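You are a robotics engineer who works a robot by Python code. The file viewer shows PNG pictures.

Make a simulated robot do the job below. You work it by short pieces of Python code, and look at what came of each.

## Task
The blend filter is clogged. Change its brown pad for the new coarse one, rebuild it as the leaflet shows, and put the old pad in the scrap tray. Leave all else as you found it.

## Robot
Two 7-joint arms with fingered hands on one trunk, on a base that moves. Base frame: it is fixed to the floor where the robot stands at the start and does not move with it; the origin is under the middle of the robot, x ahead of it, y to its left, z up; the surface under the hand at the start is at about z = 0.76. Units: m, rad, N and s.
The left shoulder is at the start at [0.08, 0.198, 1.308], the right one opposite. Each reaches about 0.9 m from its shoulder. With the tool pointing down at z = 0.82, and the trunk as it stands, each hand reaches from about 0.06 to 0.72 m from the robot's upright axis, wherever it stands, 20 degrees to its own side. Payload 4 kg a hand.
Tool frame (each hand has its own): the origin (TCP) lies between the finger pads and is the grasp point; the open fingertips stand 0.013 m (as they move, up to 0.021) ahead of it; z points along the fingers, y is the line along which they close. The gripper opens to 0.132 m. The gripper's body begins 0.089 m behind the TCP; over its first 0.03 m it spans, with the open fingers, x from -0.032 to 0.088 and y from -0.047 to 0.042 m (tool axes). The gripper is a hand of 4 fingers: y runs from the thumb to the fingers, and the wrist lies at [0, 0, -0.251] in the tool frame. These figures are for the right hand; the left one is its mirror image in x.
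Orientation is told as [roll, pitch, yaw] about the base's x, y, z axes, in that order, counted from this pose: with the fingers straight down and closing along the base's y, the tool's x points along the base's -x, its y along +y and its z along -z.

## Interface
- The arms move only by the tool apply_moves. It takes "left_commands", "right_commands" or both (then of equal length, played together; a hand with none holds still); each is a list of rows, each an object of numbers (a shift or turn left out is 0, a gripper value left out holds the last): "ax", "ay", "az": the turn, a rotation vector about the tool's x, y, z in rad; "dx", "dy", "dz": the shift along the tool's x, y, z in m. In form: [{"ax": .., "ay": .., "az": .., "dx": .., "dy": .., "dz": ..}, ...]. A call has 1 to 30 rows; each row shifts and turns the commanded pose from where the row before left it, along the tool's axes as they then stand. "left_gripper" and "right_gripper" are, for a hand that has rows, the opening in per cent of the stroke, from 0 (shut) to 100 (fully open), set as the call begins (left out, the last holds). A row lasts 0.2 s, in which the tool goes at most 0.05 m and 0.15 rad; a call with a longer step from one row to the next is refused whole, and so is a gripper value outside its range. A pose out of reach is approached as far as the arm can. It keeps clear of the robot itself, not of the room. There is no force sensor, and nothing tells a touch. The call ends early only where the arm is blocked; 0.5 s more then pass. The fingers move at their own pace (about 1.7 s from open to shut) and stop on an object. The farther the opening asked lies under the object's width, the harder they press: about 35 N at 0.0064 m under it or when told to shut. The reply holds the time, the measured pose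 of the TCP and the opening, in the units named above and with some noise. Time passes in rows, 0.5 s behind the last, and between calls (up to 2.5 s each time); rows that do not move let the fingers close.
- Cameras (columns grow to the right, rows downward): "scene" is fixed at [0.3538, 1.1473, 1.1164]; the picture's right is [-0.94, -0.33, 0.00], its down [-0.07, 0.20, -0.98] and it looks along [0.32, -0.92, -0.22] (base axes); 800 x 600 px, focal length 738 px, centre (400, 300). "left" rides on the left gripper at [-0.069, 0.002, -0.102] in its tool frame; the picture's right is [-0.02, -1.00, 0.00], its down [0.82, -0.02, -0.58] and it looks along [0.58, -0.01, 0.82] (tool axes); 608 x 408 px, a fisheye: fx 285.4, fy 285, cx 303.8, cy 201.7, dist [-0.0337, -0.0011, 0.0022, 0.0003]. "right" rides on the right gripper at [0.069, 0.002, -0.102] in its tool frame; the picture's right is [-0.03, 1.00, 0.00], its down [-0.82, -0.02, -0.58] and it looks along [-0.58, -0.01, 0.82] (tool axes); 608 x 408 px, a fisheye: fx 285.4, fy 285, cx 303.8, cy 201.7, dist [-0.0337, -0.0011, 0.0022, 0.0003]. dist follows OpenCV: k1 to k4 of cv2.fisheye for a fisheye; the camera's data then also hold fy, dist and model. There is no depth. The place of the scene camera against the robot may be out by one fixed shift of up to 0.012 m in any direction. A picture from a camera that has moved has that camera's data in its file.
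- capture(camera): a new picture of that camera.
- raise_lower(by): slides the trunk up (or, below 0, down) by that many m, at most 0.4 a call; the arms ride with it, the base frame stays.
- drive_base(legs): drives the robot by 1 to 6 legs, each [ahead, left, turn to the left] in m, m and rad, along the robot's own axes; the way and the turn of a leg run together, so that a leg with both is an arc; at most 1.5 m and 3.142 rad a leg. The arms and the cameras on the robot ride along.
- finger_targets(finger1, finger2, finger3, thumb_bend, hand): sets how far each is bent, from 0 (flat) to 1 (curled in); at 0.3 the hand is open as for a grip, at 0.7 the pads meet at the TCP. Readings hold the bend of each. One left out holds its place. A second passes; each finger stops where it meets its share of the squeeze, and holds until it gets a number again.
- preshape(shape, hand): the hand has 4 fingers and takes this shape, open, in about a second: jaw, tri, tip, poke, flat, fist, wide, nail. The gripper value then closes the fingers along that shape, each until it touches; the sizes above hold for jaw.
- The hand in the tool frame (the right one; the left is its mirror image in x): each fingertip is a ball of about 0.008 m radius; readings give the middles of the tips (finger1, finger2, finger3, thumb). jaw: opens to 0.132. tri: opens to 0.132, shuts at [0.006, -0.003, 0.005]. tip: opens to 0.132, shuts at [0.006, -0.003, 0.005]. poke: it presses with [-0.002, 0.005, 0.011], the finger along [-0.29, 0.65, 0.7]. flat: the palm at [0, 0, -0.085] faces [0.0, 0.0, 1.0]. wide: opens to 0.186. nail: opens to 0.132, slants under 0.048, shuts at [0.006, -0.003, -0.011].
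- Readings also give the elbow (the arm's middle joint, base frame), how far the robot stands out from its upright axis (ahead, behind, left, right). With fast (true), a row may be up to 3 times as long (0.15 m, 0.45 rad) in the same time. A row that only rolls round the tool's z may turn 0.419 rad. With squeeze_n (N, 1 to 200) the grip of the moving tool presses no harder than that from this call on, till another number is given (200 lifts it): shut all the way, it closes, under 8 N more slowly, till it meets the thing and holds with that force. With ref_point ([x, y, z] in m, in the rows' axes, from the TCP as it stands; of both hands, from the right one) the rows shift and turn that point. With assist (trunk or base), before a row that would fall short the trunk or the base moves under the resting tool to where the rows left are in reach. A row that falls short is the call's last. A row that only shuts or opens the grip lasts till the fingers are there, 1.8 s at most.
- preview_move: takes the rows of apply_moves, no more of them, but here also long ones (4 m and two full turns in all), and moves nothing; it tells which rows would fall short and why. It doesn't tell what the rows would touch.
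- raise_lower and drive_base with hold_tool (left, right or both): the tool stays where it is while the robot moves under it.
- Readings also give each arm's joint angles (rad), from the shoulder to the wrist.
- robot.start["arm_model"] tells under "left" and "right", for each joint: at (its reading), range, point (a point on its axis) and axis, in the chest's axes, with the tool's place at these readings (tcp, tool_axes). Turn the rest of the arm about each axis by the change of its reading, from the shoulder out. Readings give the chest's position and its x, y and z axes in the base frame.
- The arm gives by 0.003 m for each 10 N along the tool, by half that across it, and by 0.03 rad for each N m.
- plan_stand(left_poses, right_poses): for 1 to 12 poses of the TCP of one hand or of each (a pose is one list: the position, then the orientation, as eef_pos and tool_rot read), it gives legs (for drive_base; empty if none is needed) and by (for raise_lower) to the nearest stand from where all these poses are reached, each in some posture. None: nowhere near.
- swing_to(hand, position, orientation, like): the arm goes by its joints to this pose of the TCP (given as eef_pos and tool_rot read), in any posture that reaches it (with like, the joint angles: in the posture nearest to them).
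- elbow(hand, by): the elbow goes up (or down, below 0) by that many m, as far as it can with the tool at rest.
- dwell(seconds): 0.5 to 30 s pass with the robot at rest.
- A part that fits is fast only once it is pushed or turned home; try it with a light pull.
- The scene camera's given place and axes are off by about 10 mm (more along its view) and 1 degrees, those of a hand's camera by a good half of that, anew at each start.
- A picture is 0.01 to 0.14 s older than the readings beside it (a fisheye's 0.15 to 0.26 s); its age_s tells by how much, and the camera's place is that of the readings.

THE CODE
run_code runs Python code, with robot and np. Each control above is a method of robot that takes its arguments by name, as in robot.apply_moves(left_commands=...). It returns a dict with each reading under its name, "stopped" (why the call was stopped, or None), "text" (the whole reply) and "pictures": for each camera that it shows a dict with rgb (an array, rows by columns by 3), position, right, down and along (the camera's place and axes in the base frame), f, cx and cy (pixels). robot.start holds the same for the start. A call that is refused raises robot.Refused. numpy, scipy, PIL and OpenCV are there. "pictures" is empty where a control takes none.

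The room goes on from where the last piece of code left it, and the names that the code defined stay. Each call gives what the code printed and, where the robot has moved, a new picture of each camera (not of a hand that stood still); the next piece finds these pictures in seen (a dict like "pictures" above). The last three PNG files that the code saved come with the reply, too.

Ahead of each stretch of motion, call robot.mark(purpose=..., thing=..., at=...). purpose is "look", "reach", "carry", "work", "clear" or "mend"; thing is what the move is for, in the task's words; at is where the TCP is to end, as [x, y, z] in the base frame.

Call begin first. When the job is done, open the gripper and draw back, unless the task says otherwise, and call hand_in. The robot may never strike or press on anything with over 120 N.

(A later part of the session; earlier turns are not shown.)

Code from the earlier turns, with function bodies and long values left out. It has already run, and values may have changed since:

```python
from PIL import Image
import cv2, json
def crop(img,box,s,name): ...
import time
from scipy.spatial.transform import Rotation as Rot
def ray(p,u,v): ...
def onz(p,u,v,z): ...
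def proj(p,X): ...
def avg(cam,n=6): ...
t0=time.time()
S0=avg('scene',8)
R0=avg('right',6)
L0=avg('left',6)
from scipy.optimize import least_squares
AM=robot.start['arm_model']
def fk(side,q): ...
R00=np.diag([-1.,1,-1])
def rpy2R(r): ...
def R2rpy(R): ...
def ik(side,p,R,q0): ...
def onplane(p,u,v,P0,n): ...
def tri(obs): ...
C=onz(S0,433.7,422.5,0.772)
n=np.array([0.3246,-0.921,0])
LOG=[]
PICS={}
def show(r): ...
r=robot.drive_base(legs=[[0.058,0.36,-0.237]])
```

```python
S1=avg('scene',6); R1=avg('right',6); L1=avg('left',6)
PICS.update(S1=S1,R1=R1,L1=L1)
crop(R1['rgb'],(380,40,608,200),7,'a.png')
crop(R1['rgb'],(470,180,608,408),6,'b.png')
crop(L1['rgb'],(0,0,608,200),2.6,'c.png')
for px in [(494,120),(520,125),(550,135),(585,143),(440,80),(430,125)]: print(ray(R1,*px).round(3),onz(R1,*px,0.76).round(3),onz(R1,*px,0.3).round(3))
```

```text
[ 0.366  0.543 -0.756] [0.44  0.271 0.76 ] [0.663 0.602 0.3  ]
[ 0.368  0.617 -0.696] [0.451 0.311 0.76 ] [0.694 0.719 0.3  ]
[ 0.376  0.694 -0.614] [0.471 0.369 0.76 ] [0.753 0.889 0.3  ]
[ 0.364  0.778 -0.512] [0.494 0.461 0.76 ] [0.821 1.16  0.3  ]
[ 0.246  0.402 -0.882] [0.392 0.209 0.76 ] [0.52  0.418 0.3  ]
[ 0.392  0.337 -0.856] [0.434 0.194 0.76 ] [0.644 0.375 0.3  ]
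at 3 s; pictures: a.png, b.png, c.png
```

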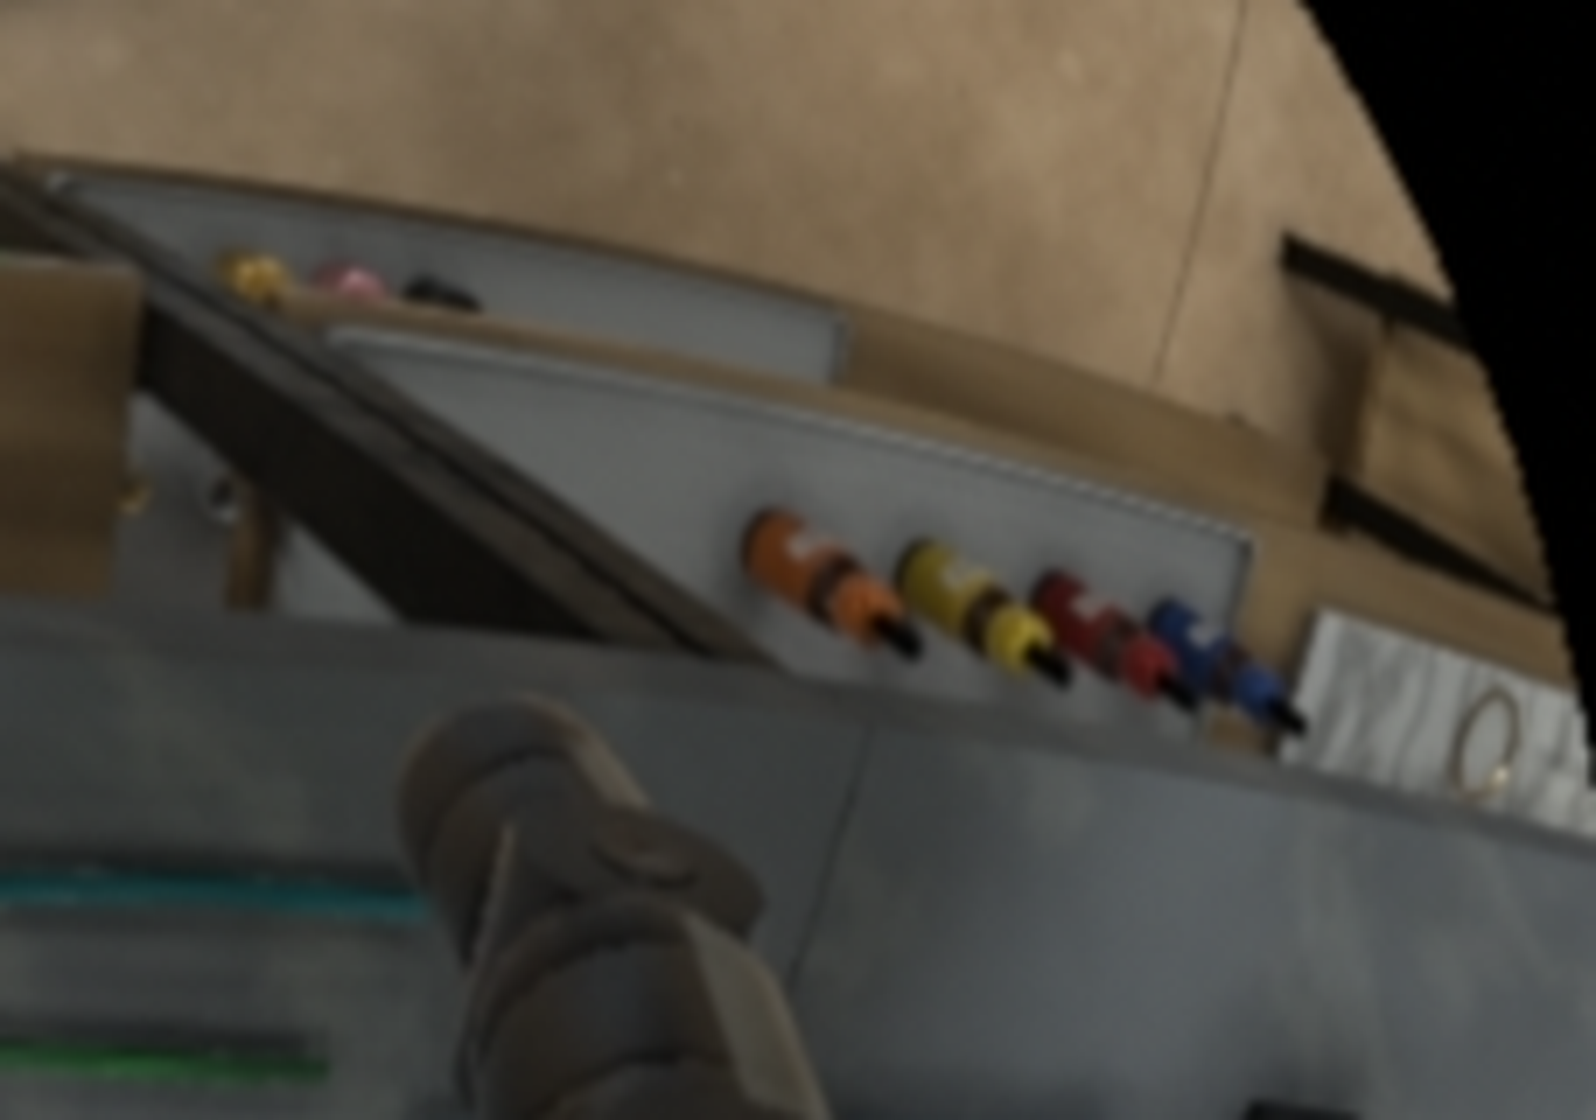

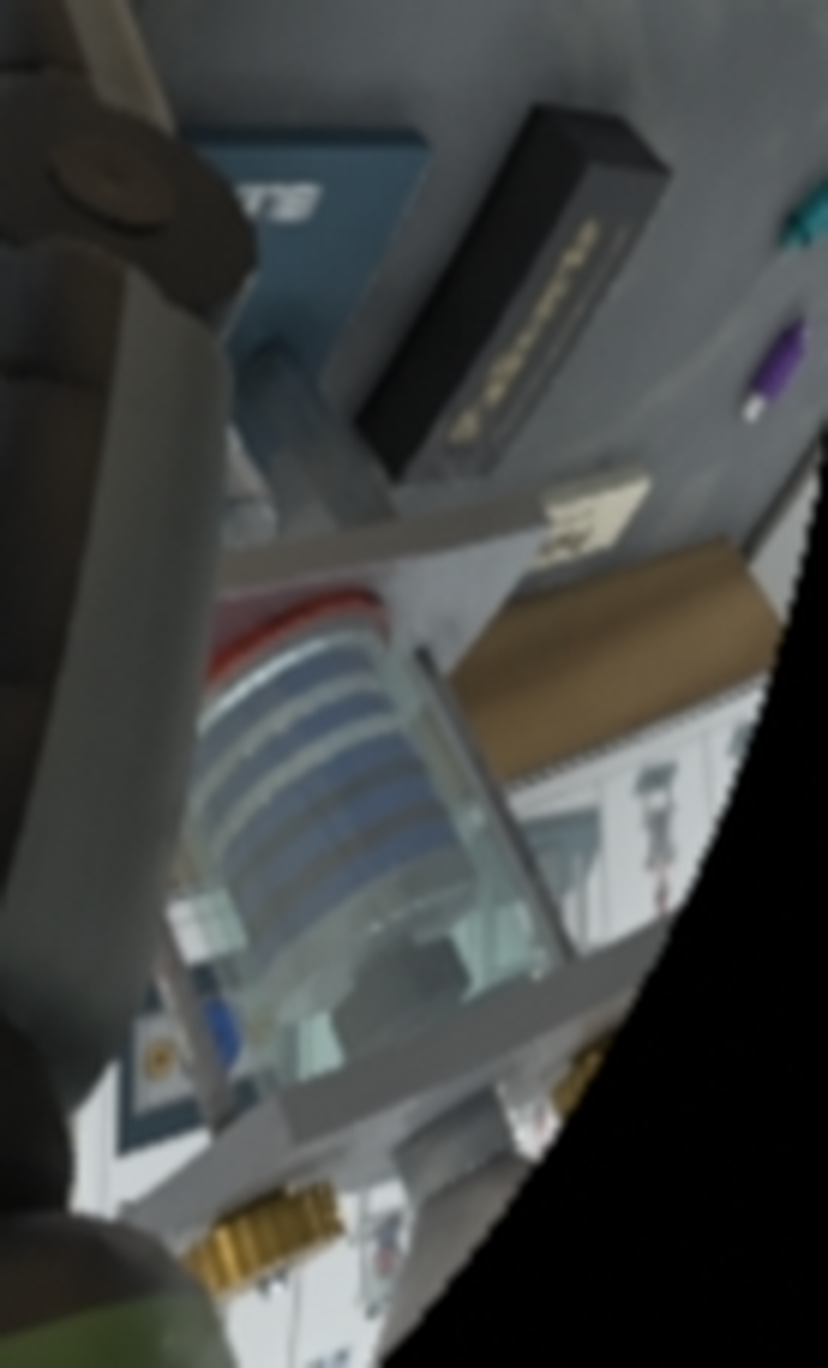

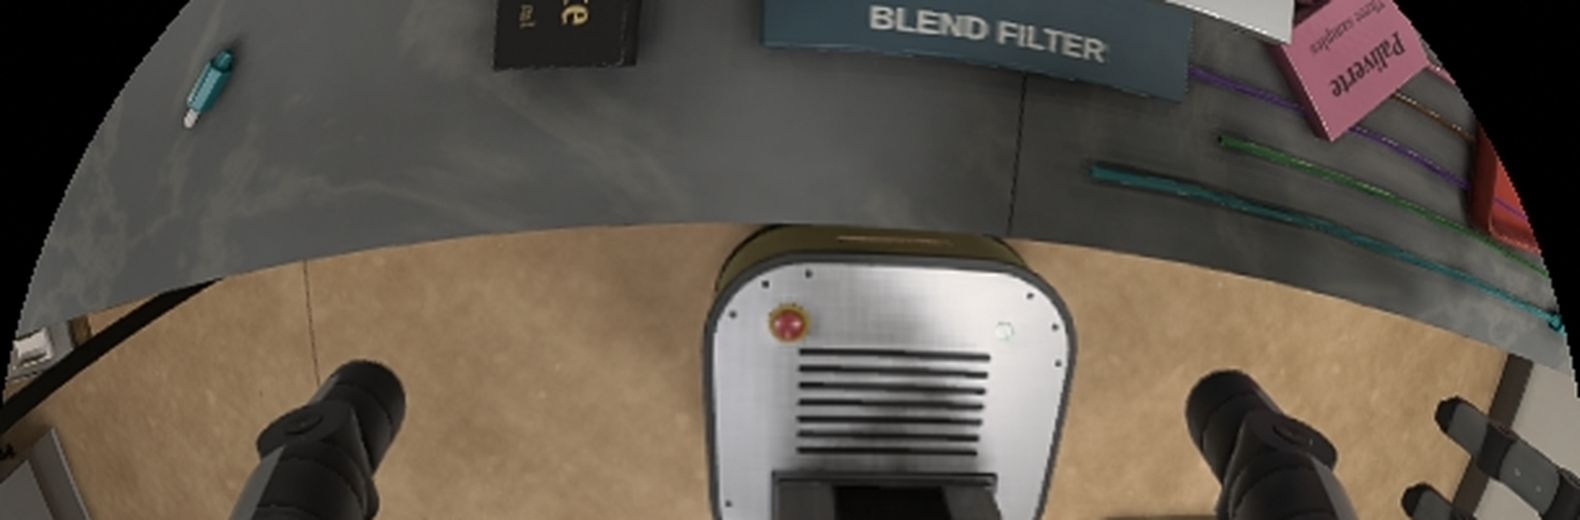

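```python
HD=-0.239
U=np.array([np.cos(HD),np.sin(HD),0]); V=np.array([-np.sin(HD),np.cos(HD),0]); Z=np.array([0,0,1.])
O=np.array([0.605,0.305,0.])
def W(a,b,z): return O+a*U+b*V+z*Z
def B(X): X=np.array(X)-O; return np.array([X@U,X@V,X[2]])
def ortho(p,z,ar=(-0.25,0.45),br=(-0.8,0.8),res=0.001,grid=0.1):
    a=np.arange(ar[1],ar[0],-res); b=np.arange(br[1],br[0],-res)
    A,Bb=np.meshgrid(a,b,indexing='ij')
    X=O+A[...,None]*U+Bb[...,None]*V+z*Z
    uv=proj(p,X.reshape(-1,3)).reshape(A.shape+(2,)).astype(np.float32)
    im=cv2.remap(p['rgb'],uv[...,0],uv[...,1],cv2.INTER_CUBIC)
    fr=((X-np.array(p['position']))@np.array(p['along']))>0.0
    im[~fr]=0
    im=np.ascontiguousarray(im)
    if grid:
        for g in np.arange(np.ceil(ar[0]/grid),ar[1]/grid)*grid:
            for h in np.arange(np.ceil(br[0]/grid),br[1]/grid)*grid:
                c=(int(round((br[1]-h)/res)),int(round((ar[1]-g)/res)))
                cv2.drawMarker(im,c,(255,0,0) if abs(g)+abs(h)<1e-6 else (255,255,0),cv2.MARKER_CROSS,7,1)
    return im
Image.fromarray(np.vstack([ortho(S0,0.76),ortho(L1,0.76)])).save('a.png')
Image.fromarray(np.vstack([ortho(R0,0.76),ortho(R1,0.76)])).save('b.png')
print(tri([(R0,400+868/5,100+212/5),(R1,380+1285/7,40+238/7)]))
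print(tri([(R0,400+895/5,100+465/5),(R1,380+1320/7,40+610/7)]))
print(tri([(R0,400+875/5,100+415/5),(R1,380+1253/7,40+538/7)]))
crop(S0['rgb'],(0,380,400,600),4,'c.png')
```

```text
(array([0.61061084, 1.30655763, 0.00605637]), [array([-0.3, -0.1]), array([0.3, 0. ])])
(array([0.6475347 , 0.81477214, 0.44915897]), [array([-0.2, -0.2]), array([0.2, 0.3])])
(array([0.61371133, 0.76919031, 0.4382946 ]), [array([-0.2,  0.1]), array([ 0.2, -0.2])])
at 3 s; pictures: a.png, b.png, c.png
```

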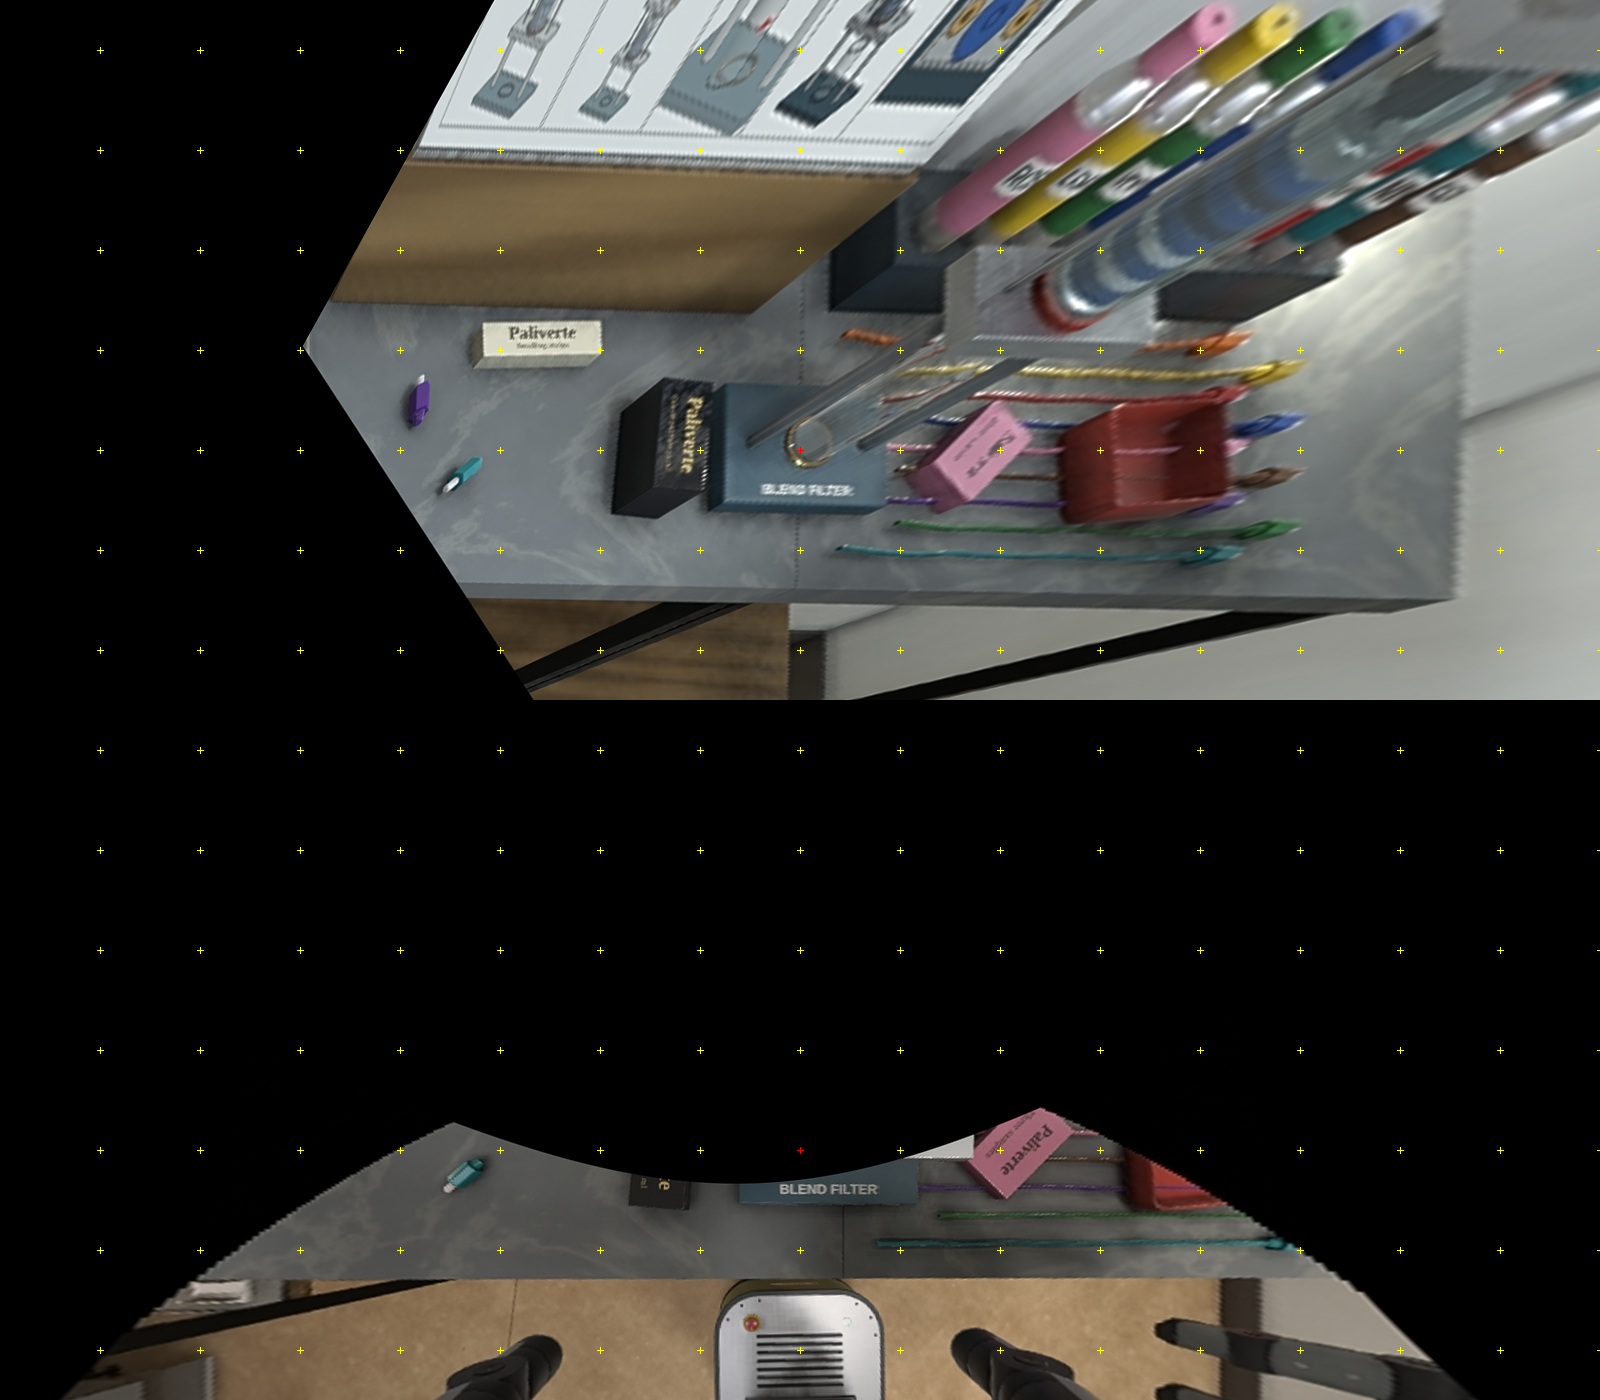

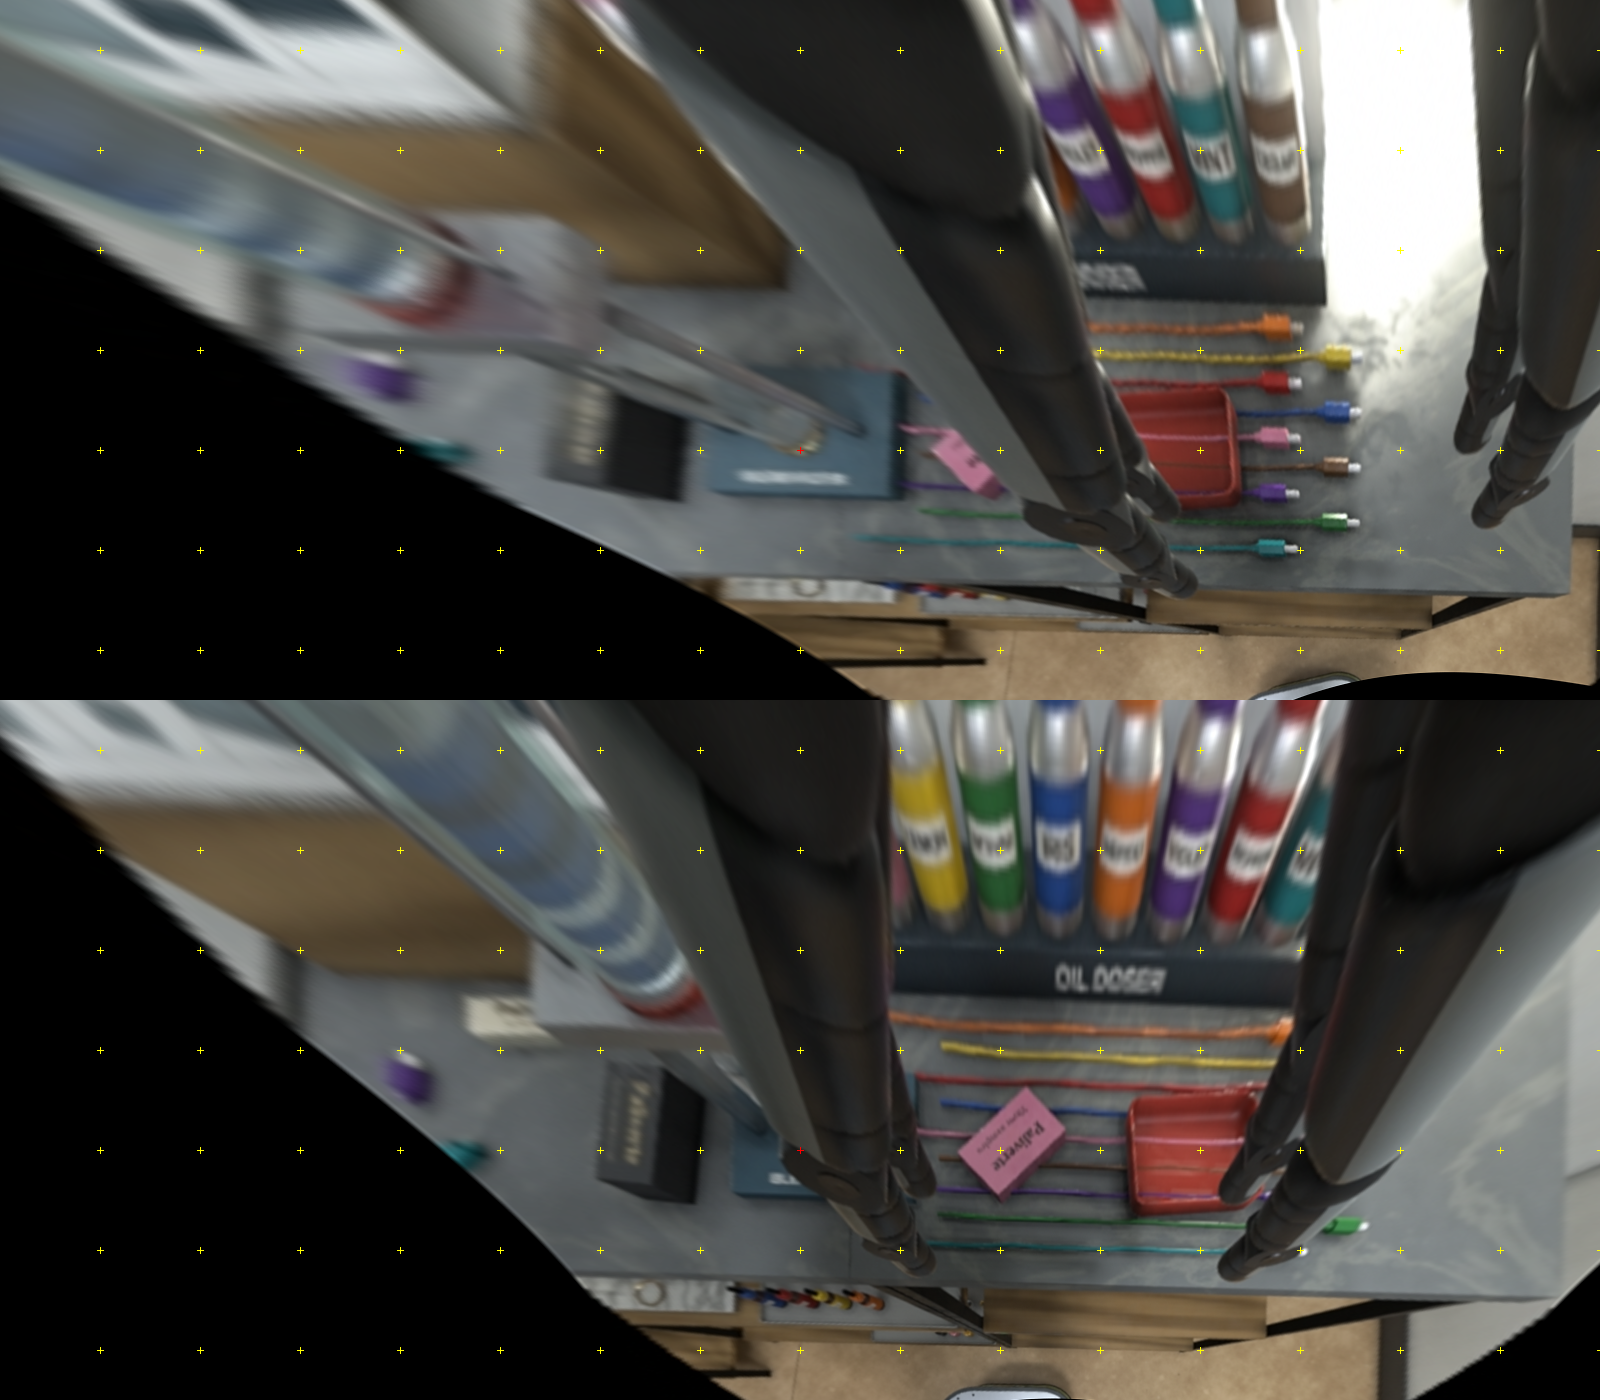

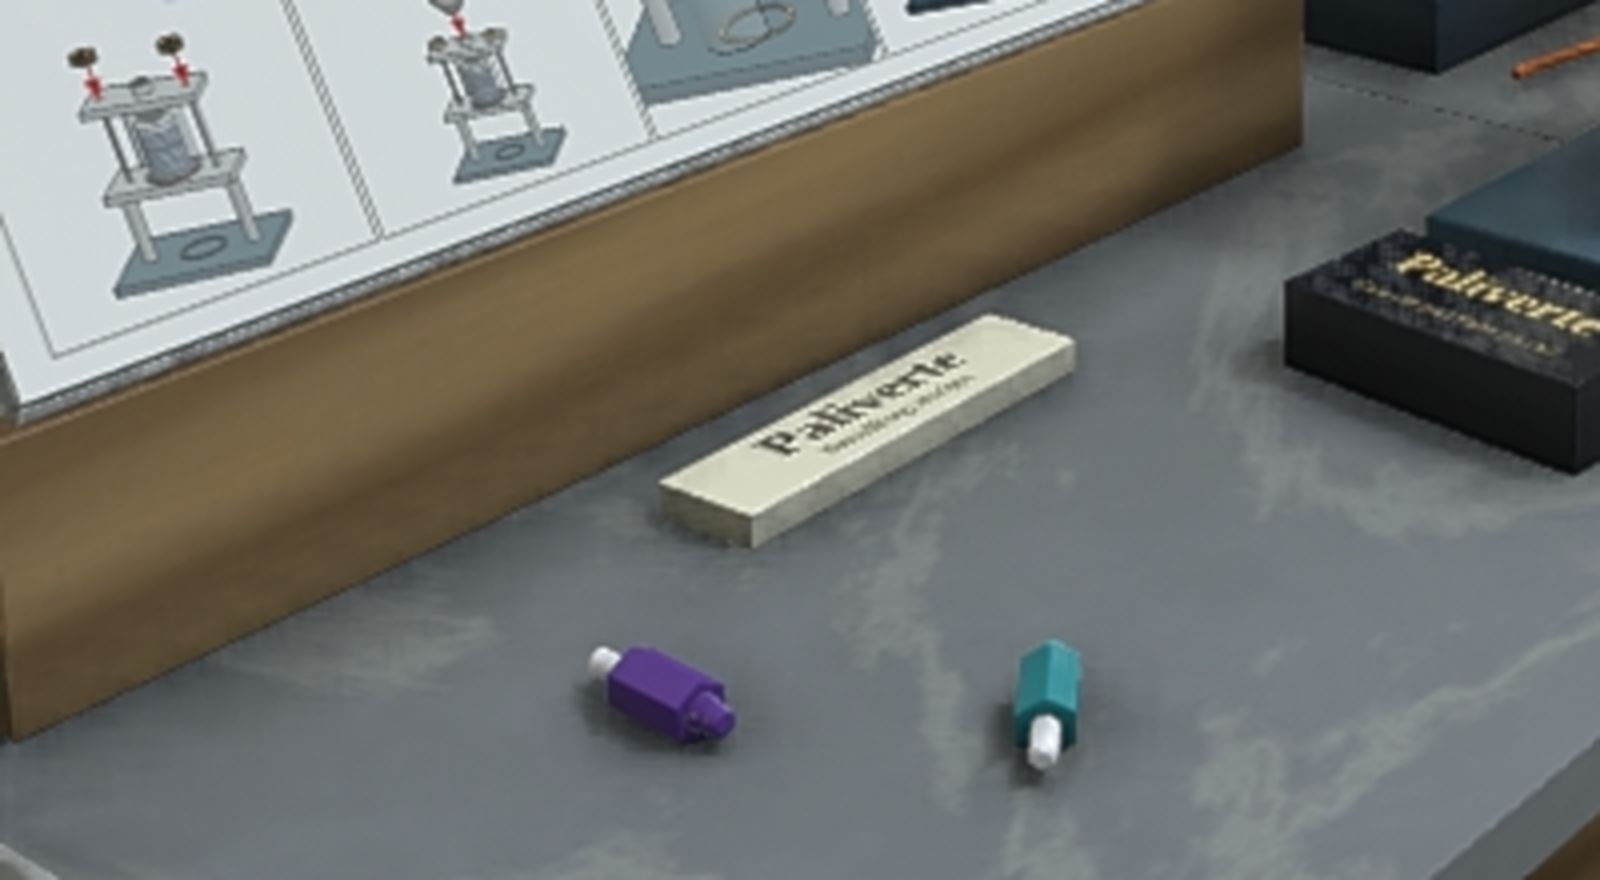

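```python
def state(n=4):
    rs=[robot.capture(camera='scene') for i in range(n)]
    return rs
r=robot.capture(camera='scene'); print(r.keys()); print(r['text'])
def down(yaw): return rpy2R([0,0,yaw])
def pose(r,s): return np.array(r[s+'_eef_pos']),rpy2R(r[s+'_tool_rot'])
def ease(t): return t*t*(3-2*t)*0.6+0.4*t
def rows_from(p,R,path):
    rows=[]
    for p2,R2 in path:
        d=R.T@(p2-p); a=Rot.from_matrix(R.T@R2).as_rotvec()
        rows.append(dict(dx=float(d[0]),dy=float(d[1]),dz=float(d[2]),ax=float(a[0]),ay=float(a[1]),az=float(a[2])))
        p,R=p2,R2
    return rows
def line(p,R,p2,R2,n,dyaw=None,e=ease):
    out=[]
    if dyaw is None:
        rv=Rot.from_matrix(R2@R.T).as_rotvec()
        for i in range(1,n+1):
            t=e(i/n); out.append((p+(p2-p)*t,Rot.from_rotvec(rv*t).as_matrix()@R))
    else:
        Rz=Rot.from_rotvec(Z*dyaw).as_matrix(); rv=Rot.from_matrix(R.T@Rz.T@R2).as_rotvec()
        for i in range(1,n+1):
            t=e(i/n); out.append((p+(p2-p)*t,Rot.from_rotvec(Z*dyaw*t).as_matrix()@R@Rot.from_rotvec(rv*t).as_matrix()))
    return out
lin=lambda t:t
r=LOG[-1]
pl,Rl=pose(r,'left'); pr,Rr=pose(r,'right')
rl=rows_from(pl,Rl,line(pl,Rl,W(-0.15,0.30,0.97),down(HD+2.9),21,dyaw=2.9,e=lin))
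rr=rows_from(pr,Rr,line(pr,Rr,W(-0.11,-0.15,1.0),down(HD+0.9),21))
print(robot.preview_move(left_commands=rl,right_commands=rr)['text'])
```

```text
dict_keys(['stopped', 'text', 'taken', 'pictures'])
taken
left hand would fall short: row 9, 10, 11, 12, 13, 14, 15, 16, 17, 18, 19 (row 9: the arm would meet the robot's body; short by 0.012 m and 0.14 rad; the last pose is in reach with the trunk moved by 0.05 m; with assist the robot looks for a place from which the rows are in reach)
right hand would fall short: row 15, 16, 18, 20 (row 15: joint 3, 6 at its end (1 is at the shoulder); short by 0.01 m and 0.052 rad; the last pose is in reach with the trunk moved by 0.05 m; with assist the robot looks for a place from which the rows are in reach)
left fingertips at the last pose, as now bent (base frame): [[0.48, 0.577, 0.965], [0.512, 0.561, 0.965], [0.581, 0.692, 0.965], [0.549, 0.709, 0.965]]
right fingertips at the last pose, as now bent (base frame): [[0.403, 0.235, 0.996], [0.432, 0.257, 0.996], [0.522, 0.14, 0.996], [0.494, 0.118, 0.996]]
at 3 s; pictures: scene
```

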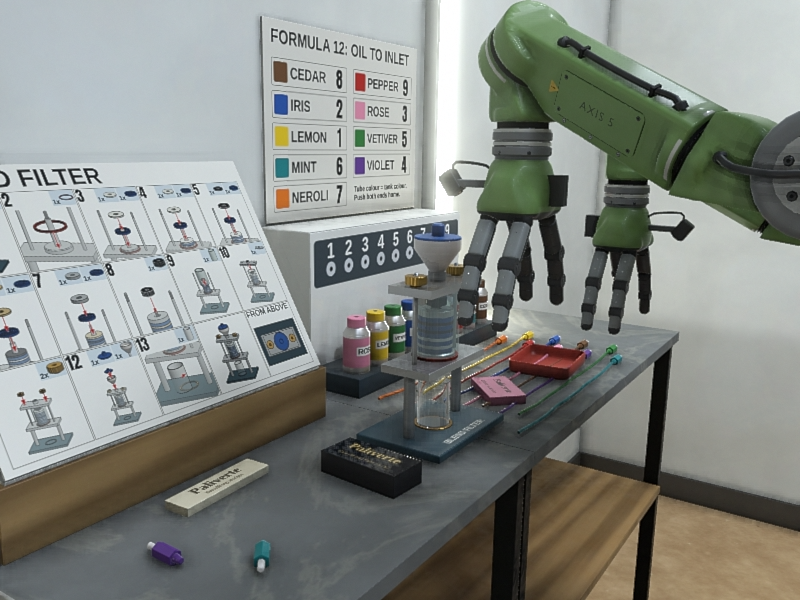

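```python
robot.mark(purpose='reach',thing='funnel of the blend filter',at=W(-0.11,-0.15,1.04).tolist())
r=robot.raise_lower(by=0.09); LOG.append(r); show(r)
pl,Rl=pose(r,'left'); pr,Rr=pose(r,'right')
rl=rows_from(pl,Rl,line(pl,Rl,W(-0.12,0.30,0.99),down(HD+2.9),21,dyaw=2.9,e=lin))
rr=rows_from(pr,Rr,line(pr,Rr,W(-0.10,-0.14,1.04),down(HD+0.9),21))
pv=robot.preview_move(left_commands=rl,right_commands=rr); print(pv['text'], pv.keys())
if 'short' not in pv['text']:
    r=robot.apply_moves(left_commands=rl,right_commands=rr); LOG.append(r); print(r['text'])
    print(B(r['left_eef_pos']),B(r['right_eef_pos']))
```

```text
t 4.2
stopped None
left_eef_pos [0.4869, 0.3858, 1.0479]
left_tool_rot [0.001, 0.0, -0.24]
left_grip_width 0.1319
left_joint angles [-0.232, -0.941, 1.676, 1.302, 1.927, 2.773, -2.555]
right_eef_pos [0.3934, 0.0881, 0.9842]
right_tool_rot [0.003, -0.001, -0.239]
right_grip_width 0.132
right_joint angles [-0.066, -0.742, 1.089, 1.709, 1.866, 2.841, 0.361]
robot x, y, heading [0.0966, 0.3459, -0.237]
chest position [0.1026, 0.3431, 1.3953]
left hand would fall short: row 9, 10, 11, 12, 13, 14, 15, 16, 17 (row 9: the arm would meet the robot's body; short by 0.006 m and 0.07 rad; another posture of the arm reaches the last pose; with assist the robot looks for a place from which the rows are in reach)
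left fingertips at the last pose, as now bent (base frame): [[0.509, 0.565, 0.986], [0.541, 0.549, 0.986], [0.609, 0.68, 0.986], [0.577, 0.697, 0.986]]
right fingertips at the last pose, as now bent (base frame): [[0.414, 0.239, 1.036], [0.442, 0.261, 1.036], [0.533, 0.144, 1.036], [0.505, 0.122, 1.036]] dict_keys(['stopped', 'text', 'left hand would fall short', 'left fingertips at the last pose, as now bent (base frame)', 'right fingertips at the last pose, as now bent (base frame)', 'pictures'])
at 4 s; pictures: scene, right, left
```

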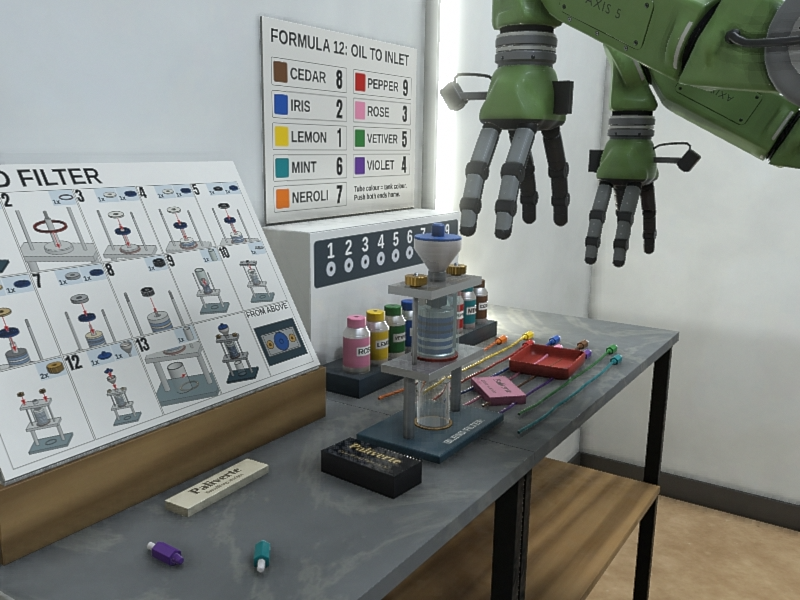

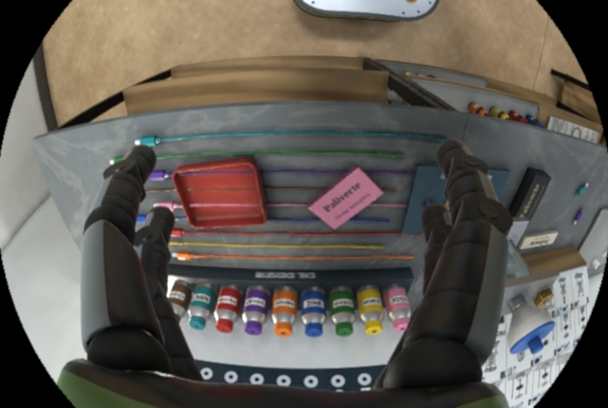

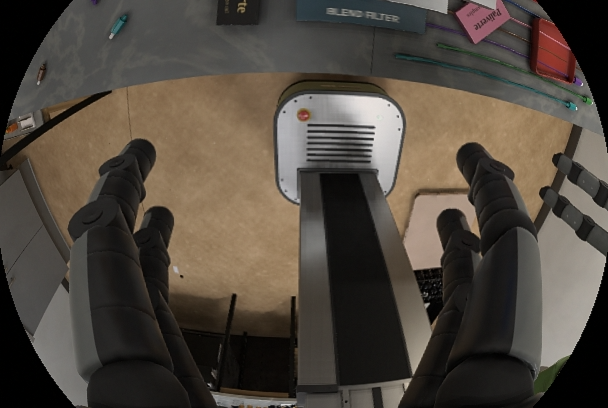

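```python
S2=avg('scene',4); R2=avg('right',4); L2=avg('left',4); PICS.update(S2=S2,R2=R2,L2=L2)
ST={'0':robot.start,'1':LOG[0],'2':LOG[1]}
def spline(pts,n,e=ease):
    pts=np.array(pts,float)
    if len(pts)==2: return [pts[0]+(pts[1]-pts[0])*e(i/n) for i in range(1,n+1)]
    from scipy.interpolate import PchipInterpolator
    s=np.r_[0,np.cumsum(np.linalg.norm(np.diff(pts,axis=0),axis=1))]; s/=s[-1]
    f=PchipInterpolator(s,pts); return [f(e(i/n)) for i in range(1,n+1)]
def curve(p,R,via,p2,R2,n,dyaw=None,e=ease,er=None):
    ps=spline([p]+list(via)+[p2],n,e); Rs=[x[1] for x in line(p,R,p2,R2,n,dyaw,er or e)]
    return list(zip(ps,Rs))
for via,end in [([W(-0.10,0.15,1.02)],W(-0.08,0.30,0.99)),([W(-0.08,0.15,1.02)],W(-0.08,0.30,0.99)),([W(-0.10,0.15,0.99)],W(-0.10,0.30,0.96))]:
    rl=rows_from(pl,Rl,curve(pl,Rl,via,end,down(HD+2.9),21,dyaw=2.9,er=lin))
    print(robot.preview_move(left_commands=rl,right_commands=rr)['text'])
Image.fromarray(np.vstack([ortho(R2,0.76,br=(-0.7,0.9)),ortho(L2,0.76,br=(-0.7,0.9))])).save('a.png')
```

```text
every row is in reach
left fingertips at the last pose, as now bent (base frame): [[0.548, 0.556, 0.987], [0.58, 0.539, 0.987], [0.648, 0.67, 0.986], [0.616, 0.687, 0.986]]
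right fingertips at the last pose, as now bent (base frame): [[0.414, 0.239, 1.036], [0.442, 0.261, 1.036], [0.533, 0.144, 1.036], [0.505, 0.122, 1.036]]
every row is in reach
left fingertips at the last pose, as now bent (base frame): [[0.547, 0.556, 0.987], [0.579, 0.539, 0.987], [0.648, 0.671, 0.987], [0.616, 0.687, 0.987]]
right fingertips at the last pose, as now bent (base frame): [[0.414, 0.239, 1.036], [0.442, 0.261, 1.036], [0.533, 0.144, 1.036], [0.505, 0.122, 1.036]]
every row is in reach
left fingertips at the last pose, as now bent (base frame): [[0.528, 0.561, 0.957], [0.56, 0.544, 0.957], [0.628, 0.675, 0.957], [0.596, 0.692, 0.957]]
right fingertips at the last pose, as now bent (base frame): [[0.414, 0.239, 1.036], [0.442, 0.261, 1.036], [0.533, 0.144, 1.036], [0.505, 0.122, 1.036]]
at 4 s; pictures: scene, a.png
```

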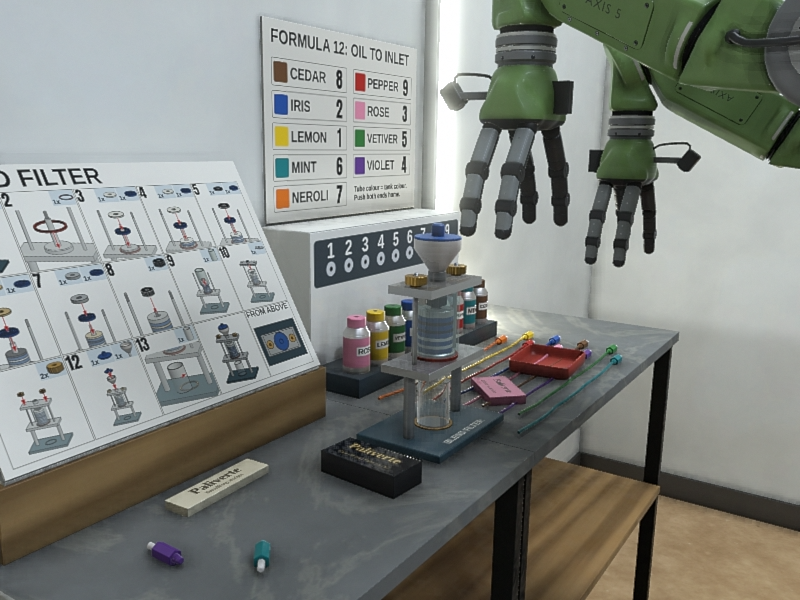

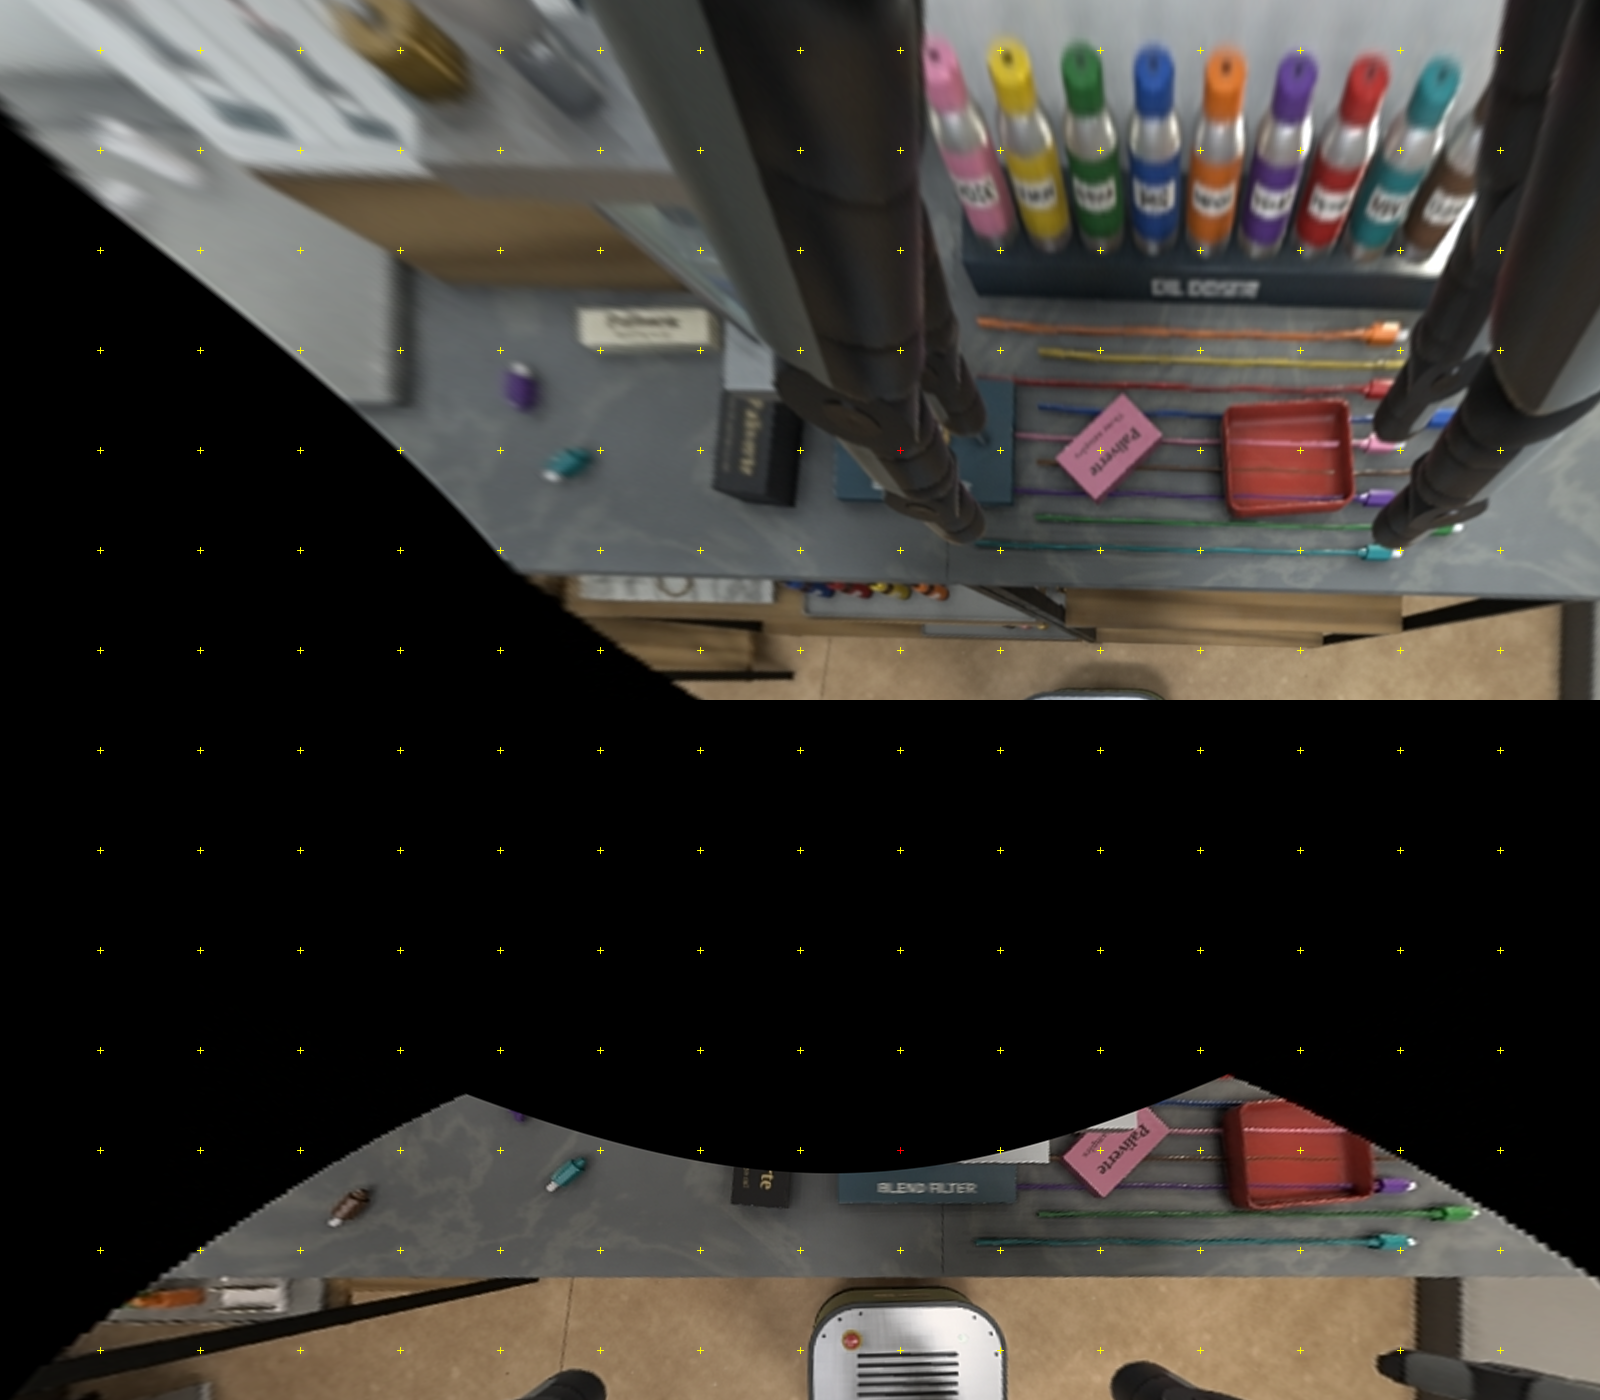

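```python
rl=rows_from(pl,Rl,curve(pl,Rl,[W(-0.10,0.15,1.02)],W(-0.08,0.33,0.98),down(HD+2.9),21,dyaw=2.9,er=lin))
pv=robot.preview_move(left_commands=rl,right_commands=rr); print(pv['text'])
if 'short' not in pv['text']:
    r=robot.apply_moves(left_commands=rl,right_commands=rr); LOG.append(r); print(r['text'])
    print(B(r['left_eef_pos']),B(r['right_eef_pos']))
```

```text
every row is in reach
left fingertips at the last pose, as now bent (base frame): [[0.555, 0.585, 0.977], [0.587, 0.569, 0.977], [0.655, 0.7, 0.977], [0.623, 0.716, 0.977]]
right fingertips at the last pose, as now bent (base frame): [[0.414, 0.239, 1.036], [0.442, 0.261, 1.036], [0.533, 0.144, 1.036], [0.505, 0.122, 1.036]]
t: 9.7
left_eef_pos: [0.6048, 0.643, 0.9823]
left_tool_rot: [-0.001, -0.002, 2.663]
left_grip_width: 0.1319
left_shape: jaw
left_bend: [0.3, 0.3, 0.3, 0.3]
left_fingertips: [[-0.018, 0.0742, 0.0049], [0.0188, 0.0744, 0.0046], [0.0185, -0.0741, 0.0052], [-0.0179, -0.0739, 0.0047]]
left_joint angles: [0.559, -0.101, 0.737, 1.429, 1.826, 2.88, -0.545]
left_elbow: [0.3314, 0.5514, 1.1207]
right_eef_pos: [0.4731, 0.191, 1.0407]
right_tool_rot: [0.0, 0.005, 0.658]
right_grip_width: 0.132
right_shape: jaw
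right_bend: [0.3, 0.3, 0.3, 0.3]
right_fingertips: [[0.018, 0.0735, 0.0051], [-0.0183, 0.0738, 0.0046], [-0.0179, -0.074, 0.0056], [0.018, -0.073, 0.0057]]
right_joint angles: [-0.41, -0.641, 1.553, 1.107, 1.969, 2.724, -0.087]
right_elbow: [0.1862, 0.14, 1.1906]
left joints allow a turn about the tool's z of: [2.967, -3.491]
right joints allow a turn about the tool's z of: [3.142, -2.967]
trunk travel left (down, up): [-0.808, 0.032]
robot x, y, heading: [0.0966, 0.3459, -0.237]
stands out: [0.479, 0.275, 0.496, 0.311]
chest position: [0.1032, 0.3434, 1.4026]
chest axes: [[0.9715, -0.2371, -0.0015], [0.2371, 0.9715, -0.0007], [0.0016, 0.0004, 1.0]]
[-0.08020945  0.32834507  0.9823    ] [-0.10116341 -0.14198441  1.0407    ]
at 10 s; pictures: scene, right, left
```

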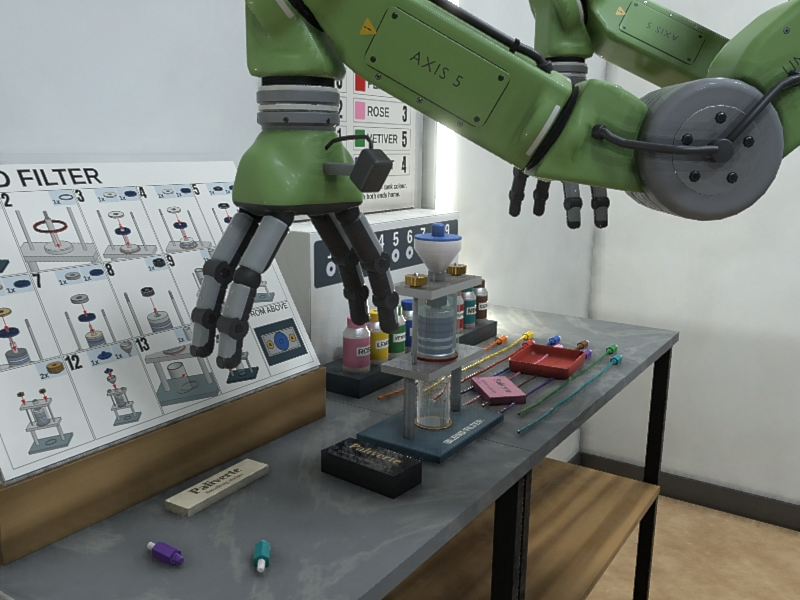

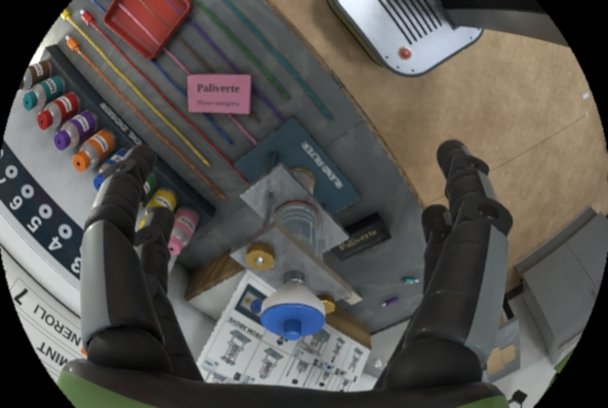

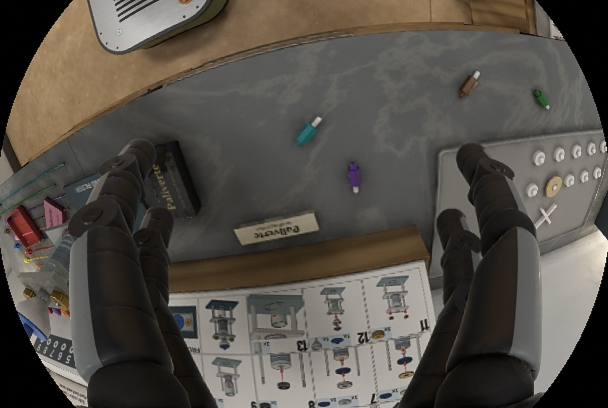

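```python
S3=avg('scene',5); R3=avg('right',6); L3=avg('left',8); PICS.update(S3=S3,R3=R3,L3=L3); ST['3']=r
crop(L3['rgb'],(420,100,608,280),8,'a.png')
Image.fromarray(ortho(L3,0.775,ar=(-0.2,0.4),br=(0.3,1.3),res=0.0007)).save('b.png')
crop(R3['rgb'],(200,110,420,400),5,'c.png')
```

```text
at 10 s; pictures: a.png, b.png, c.png
```

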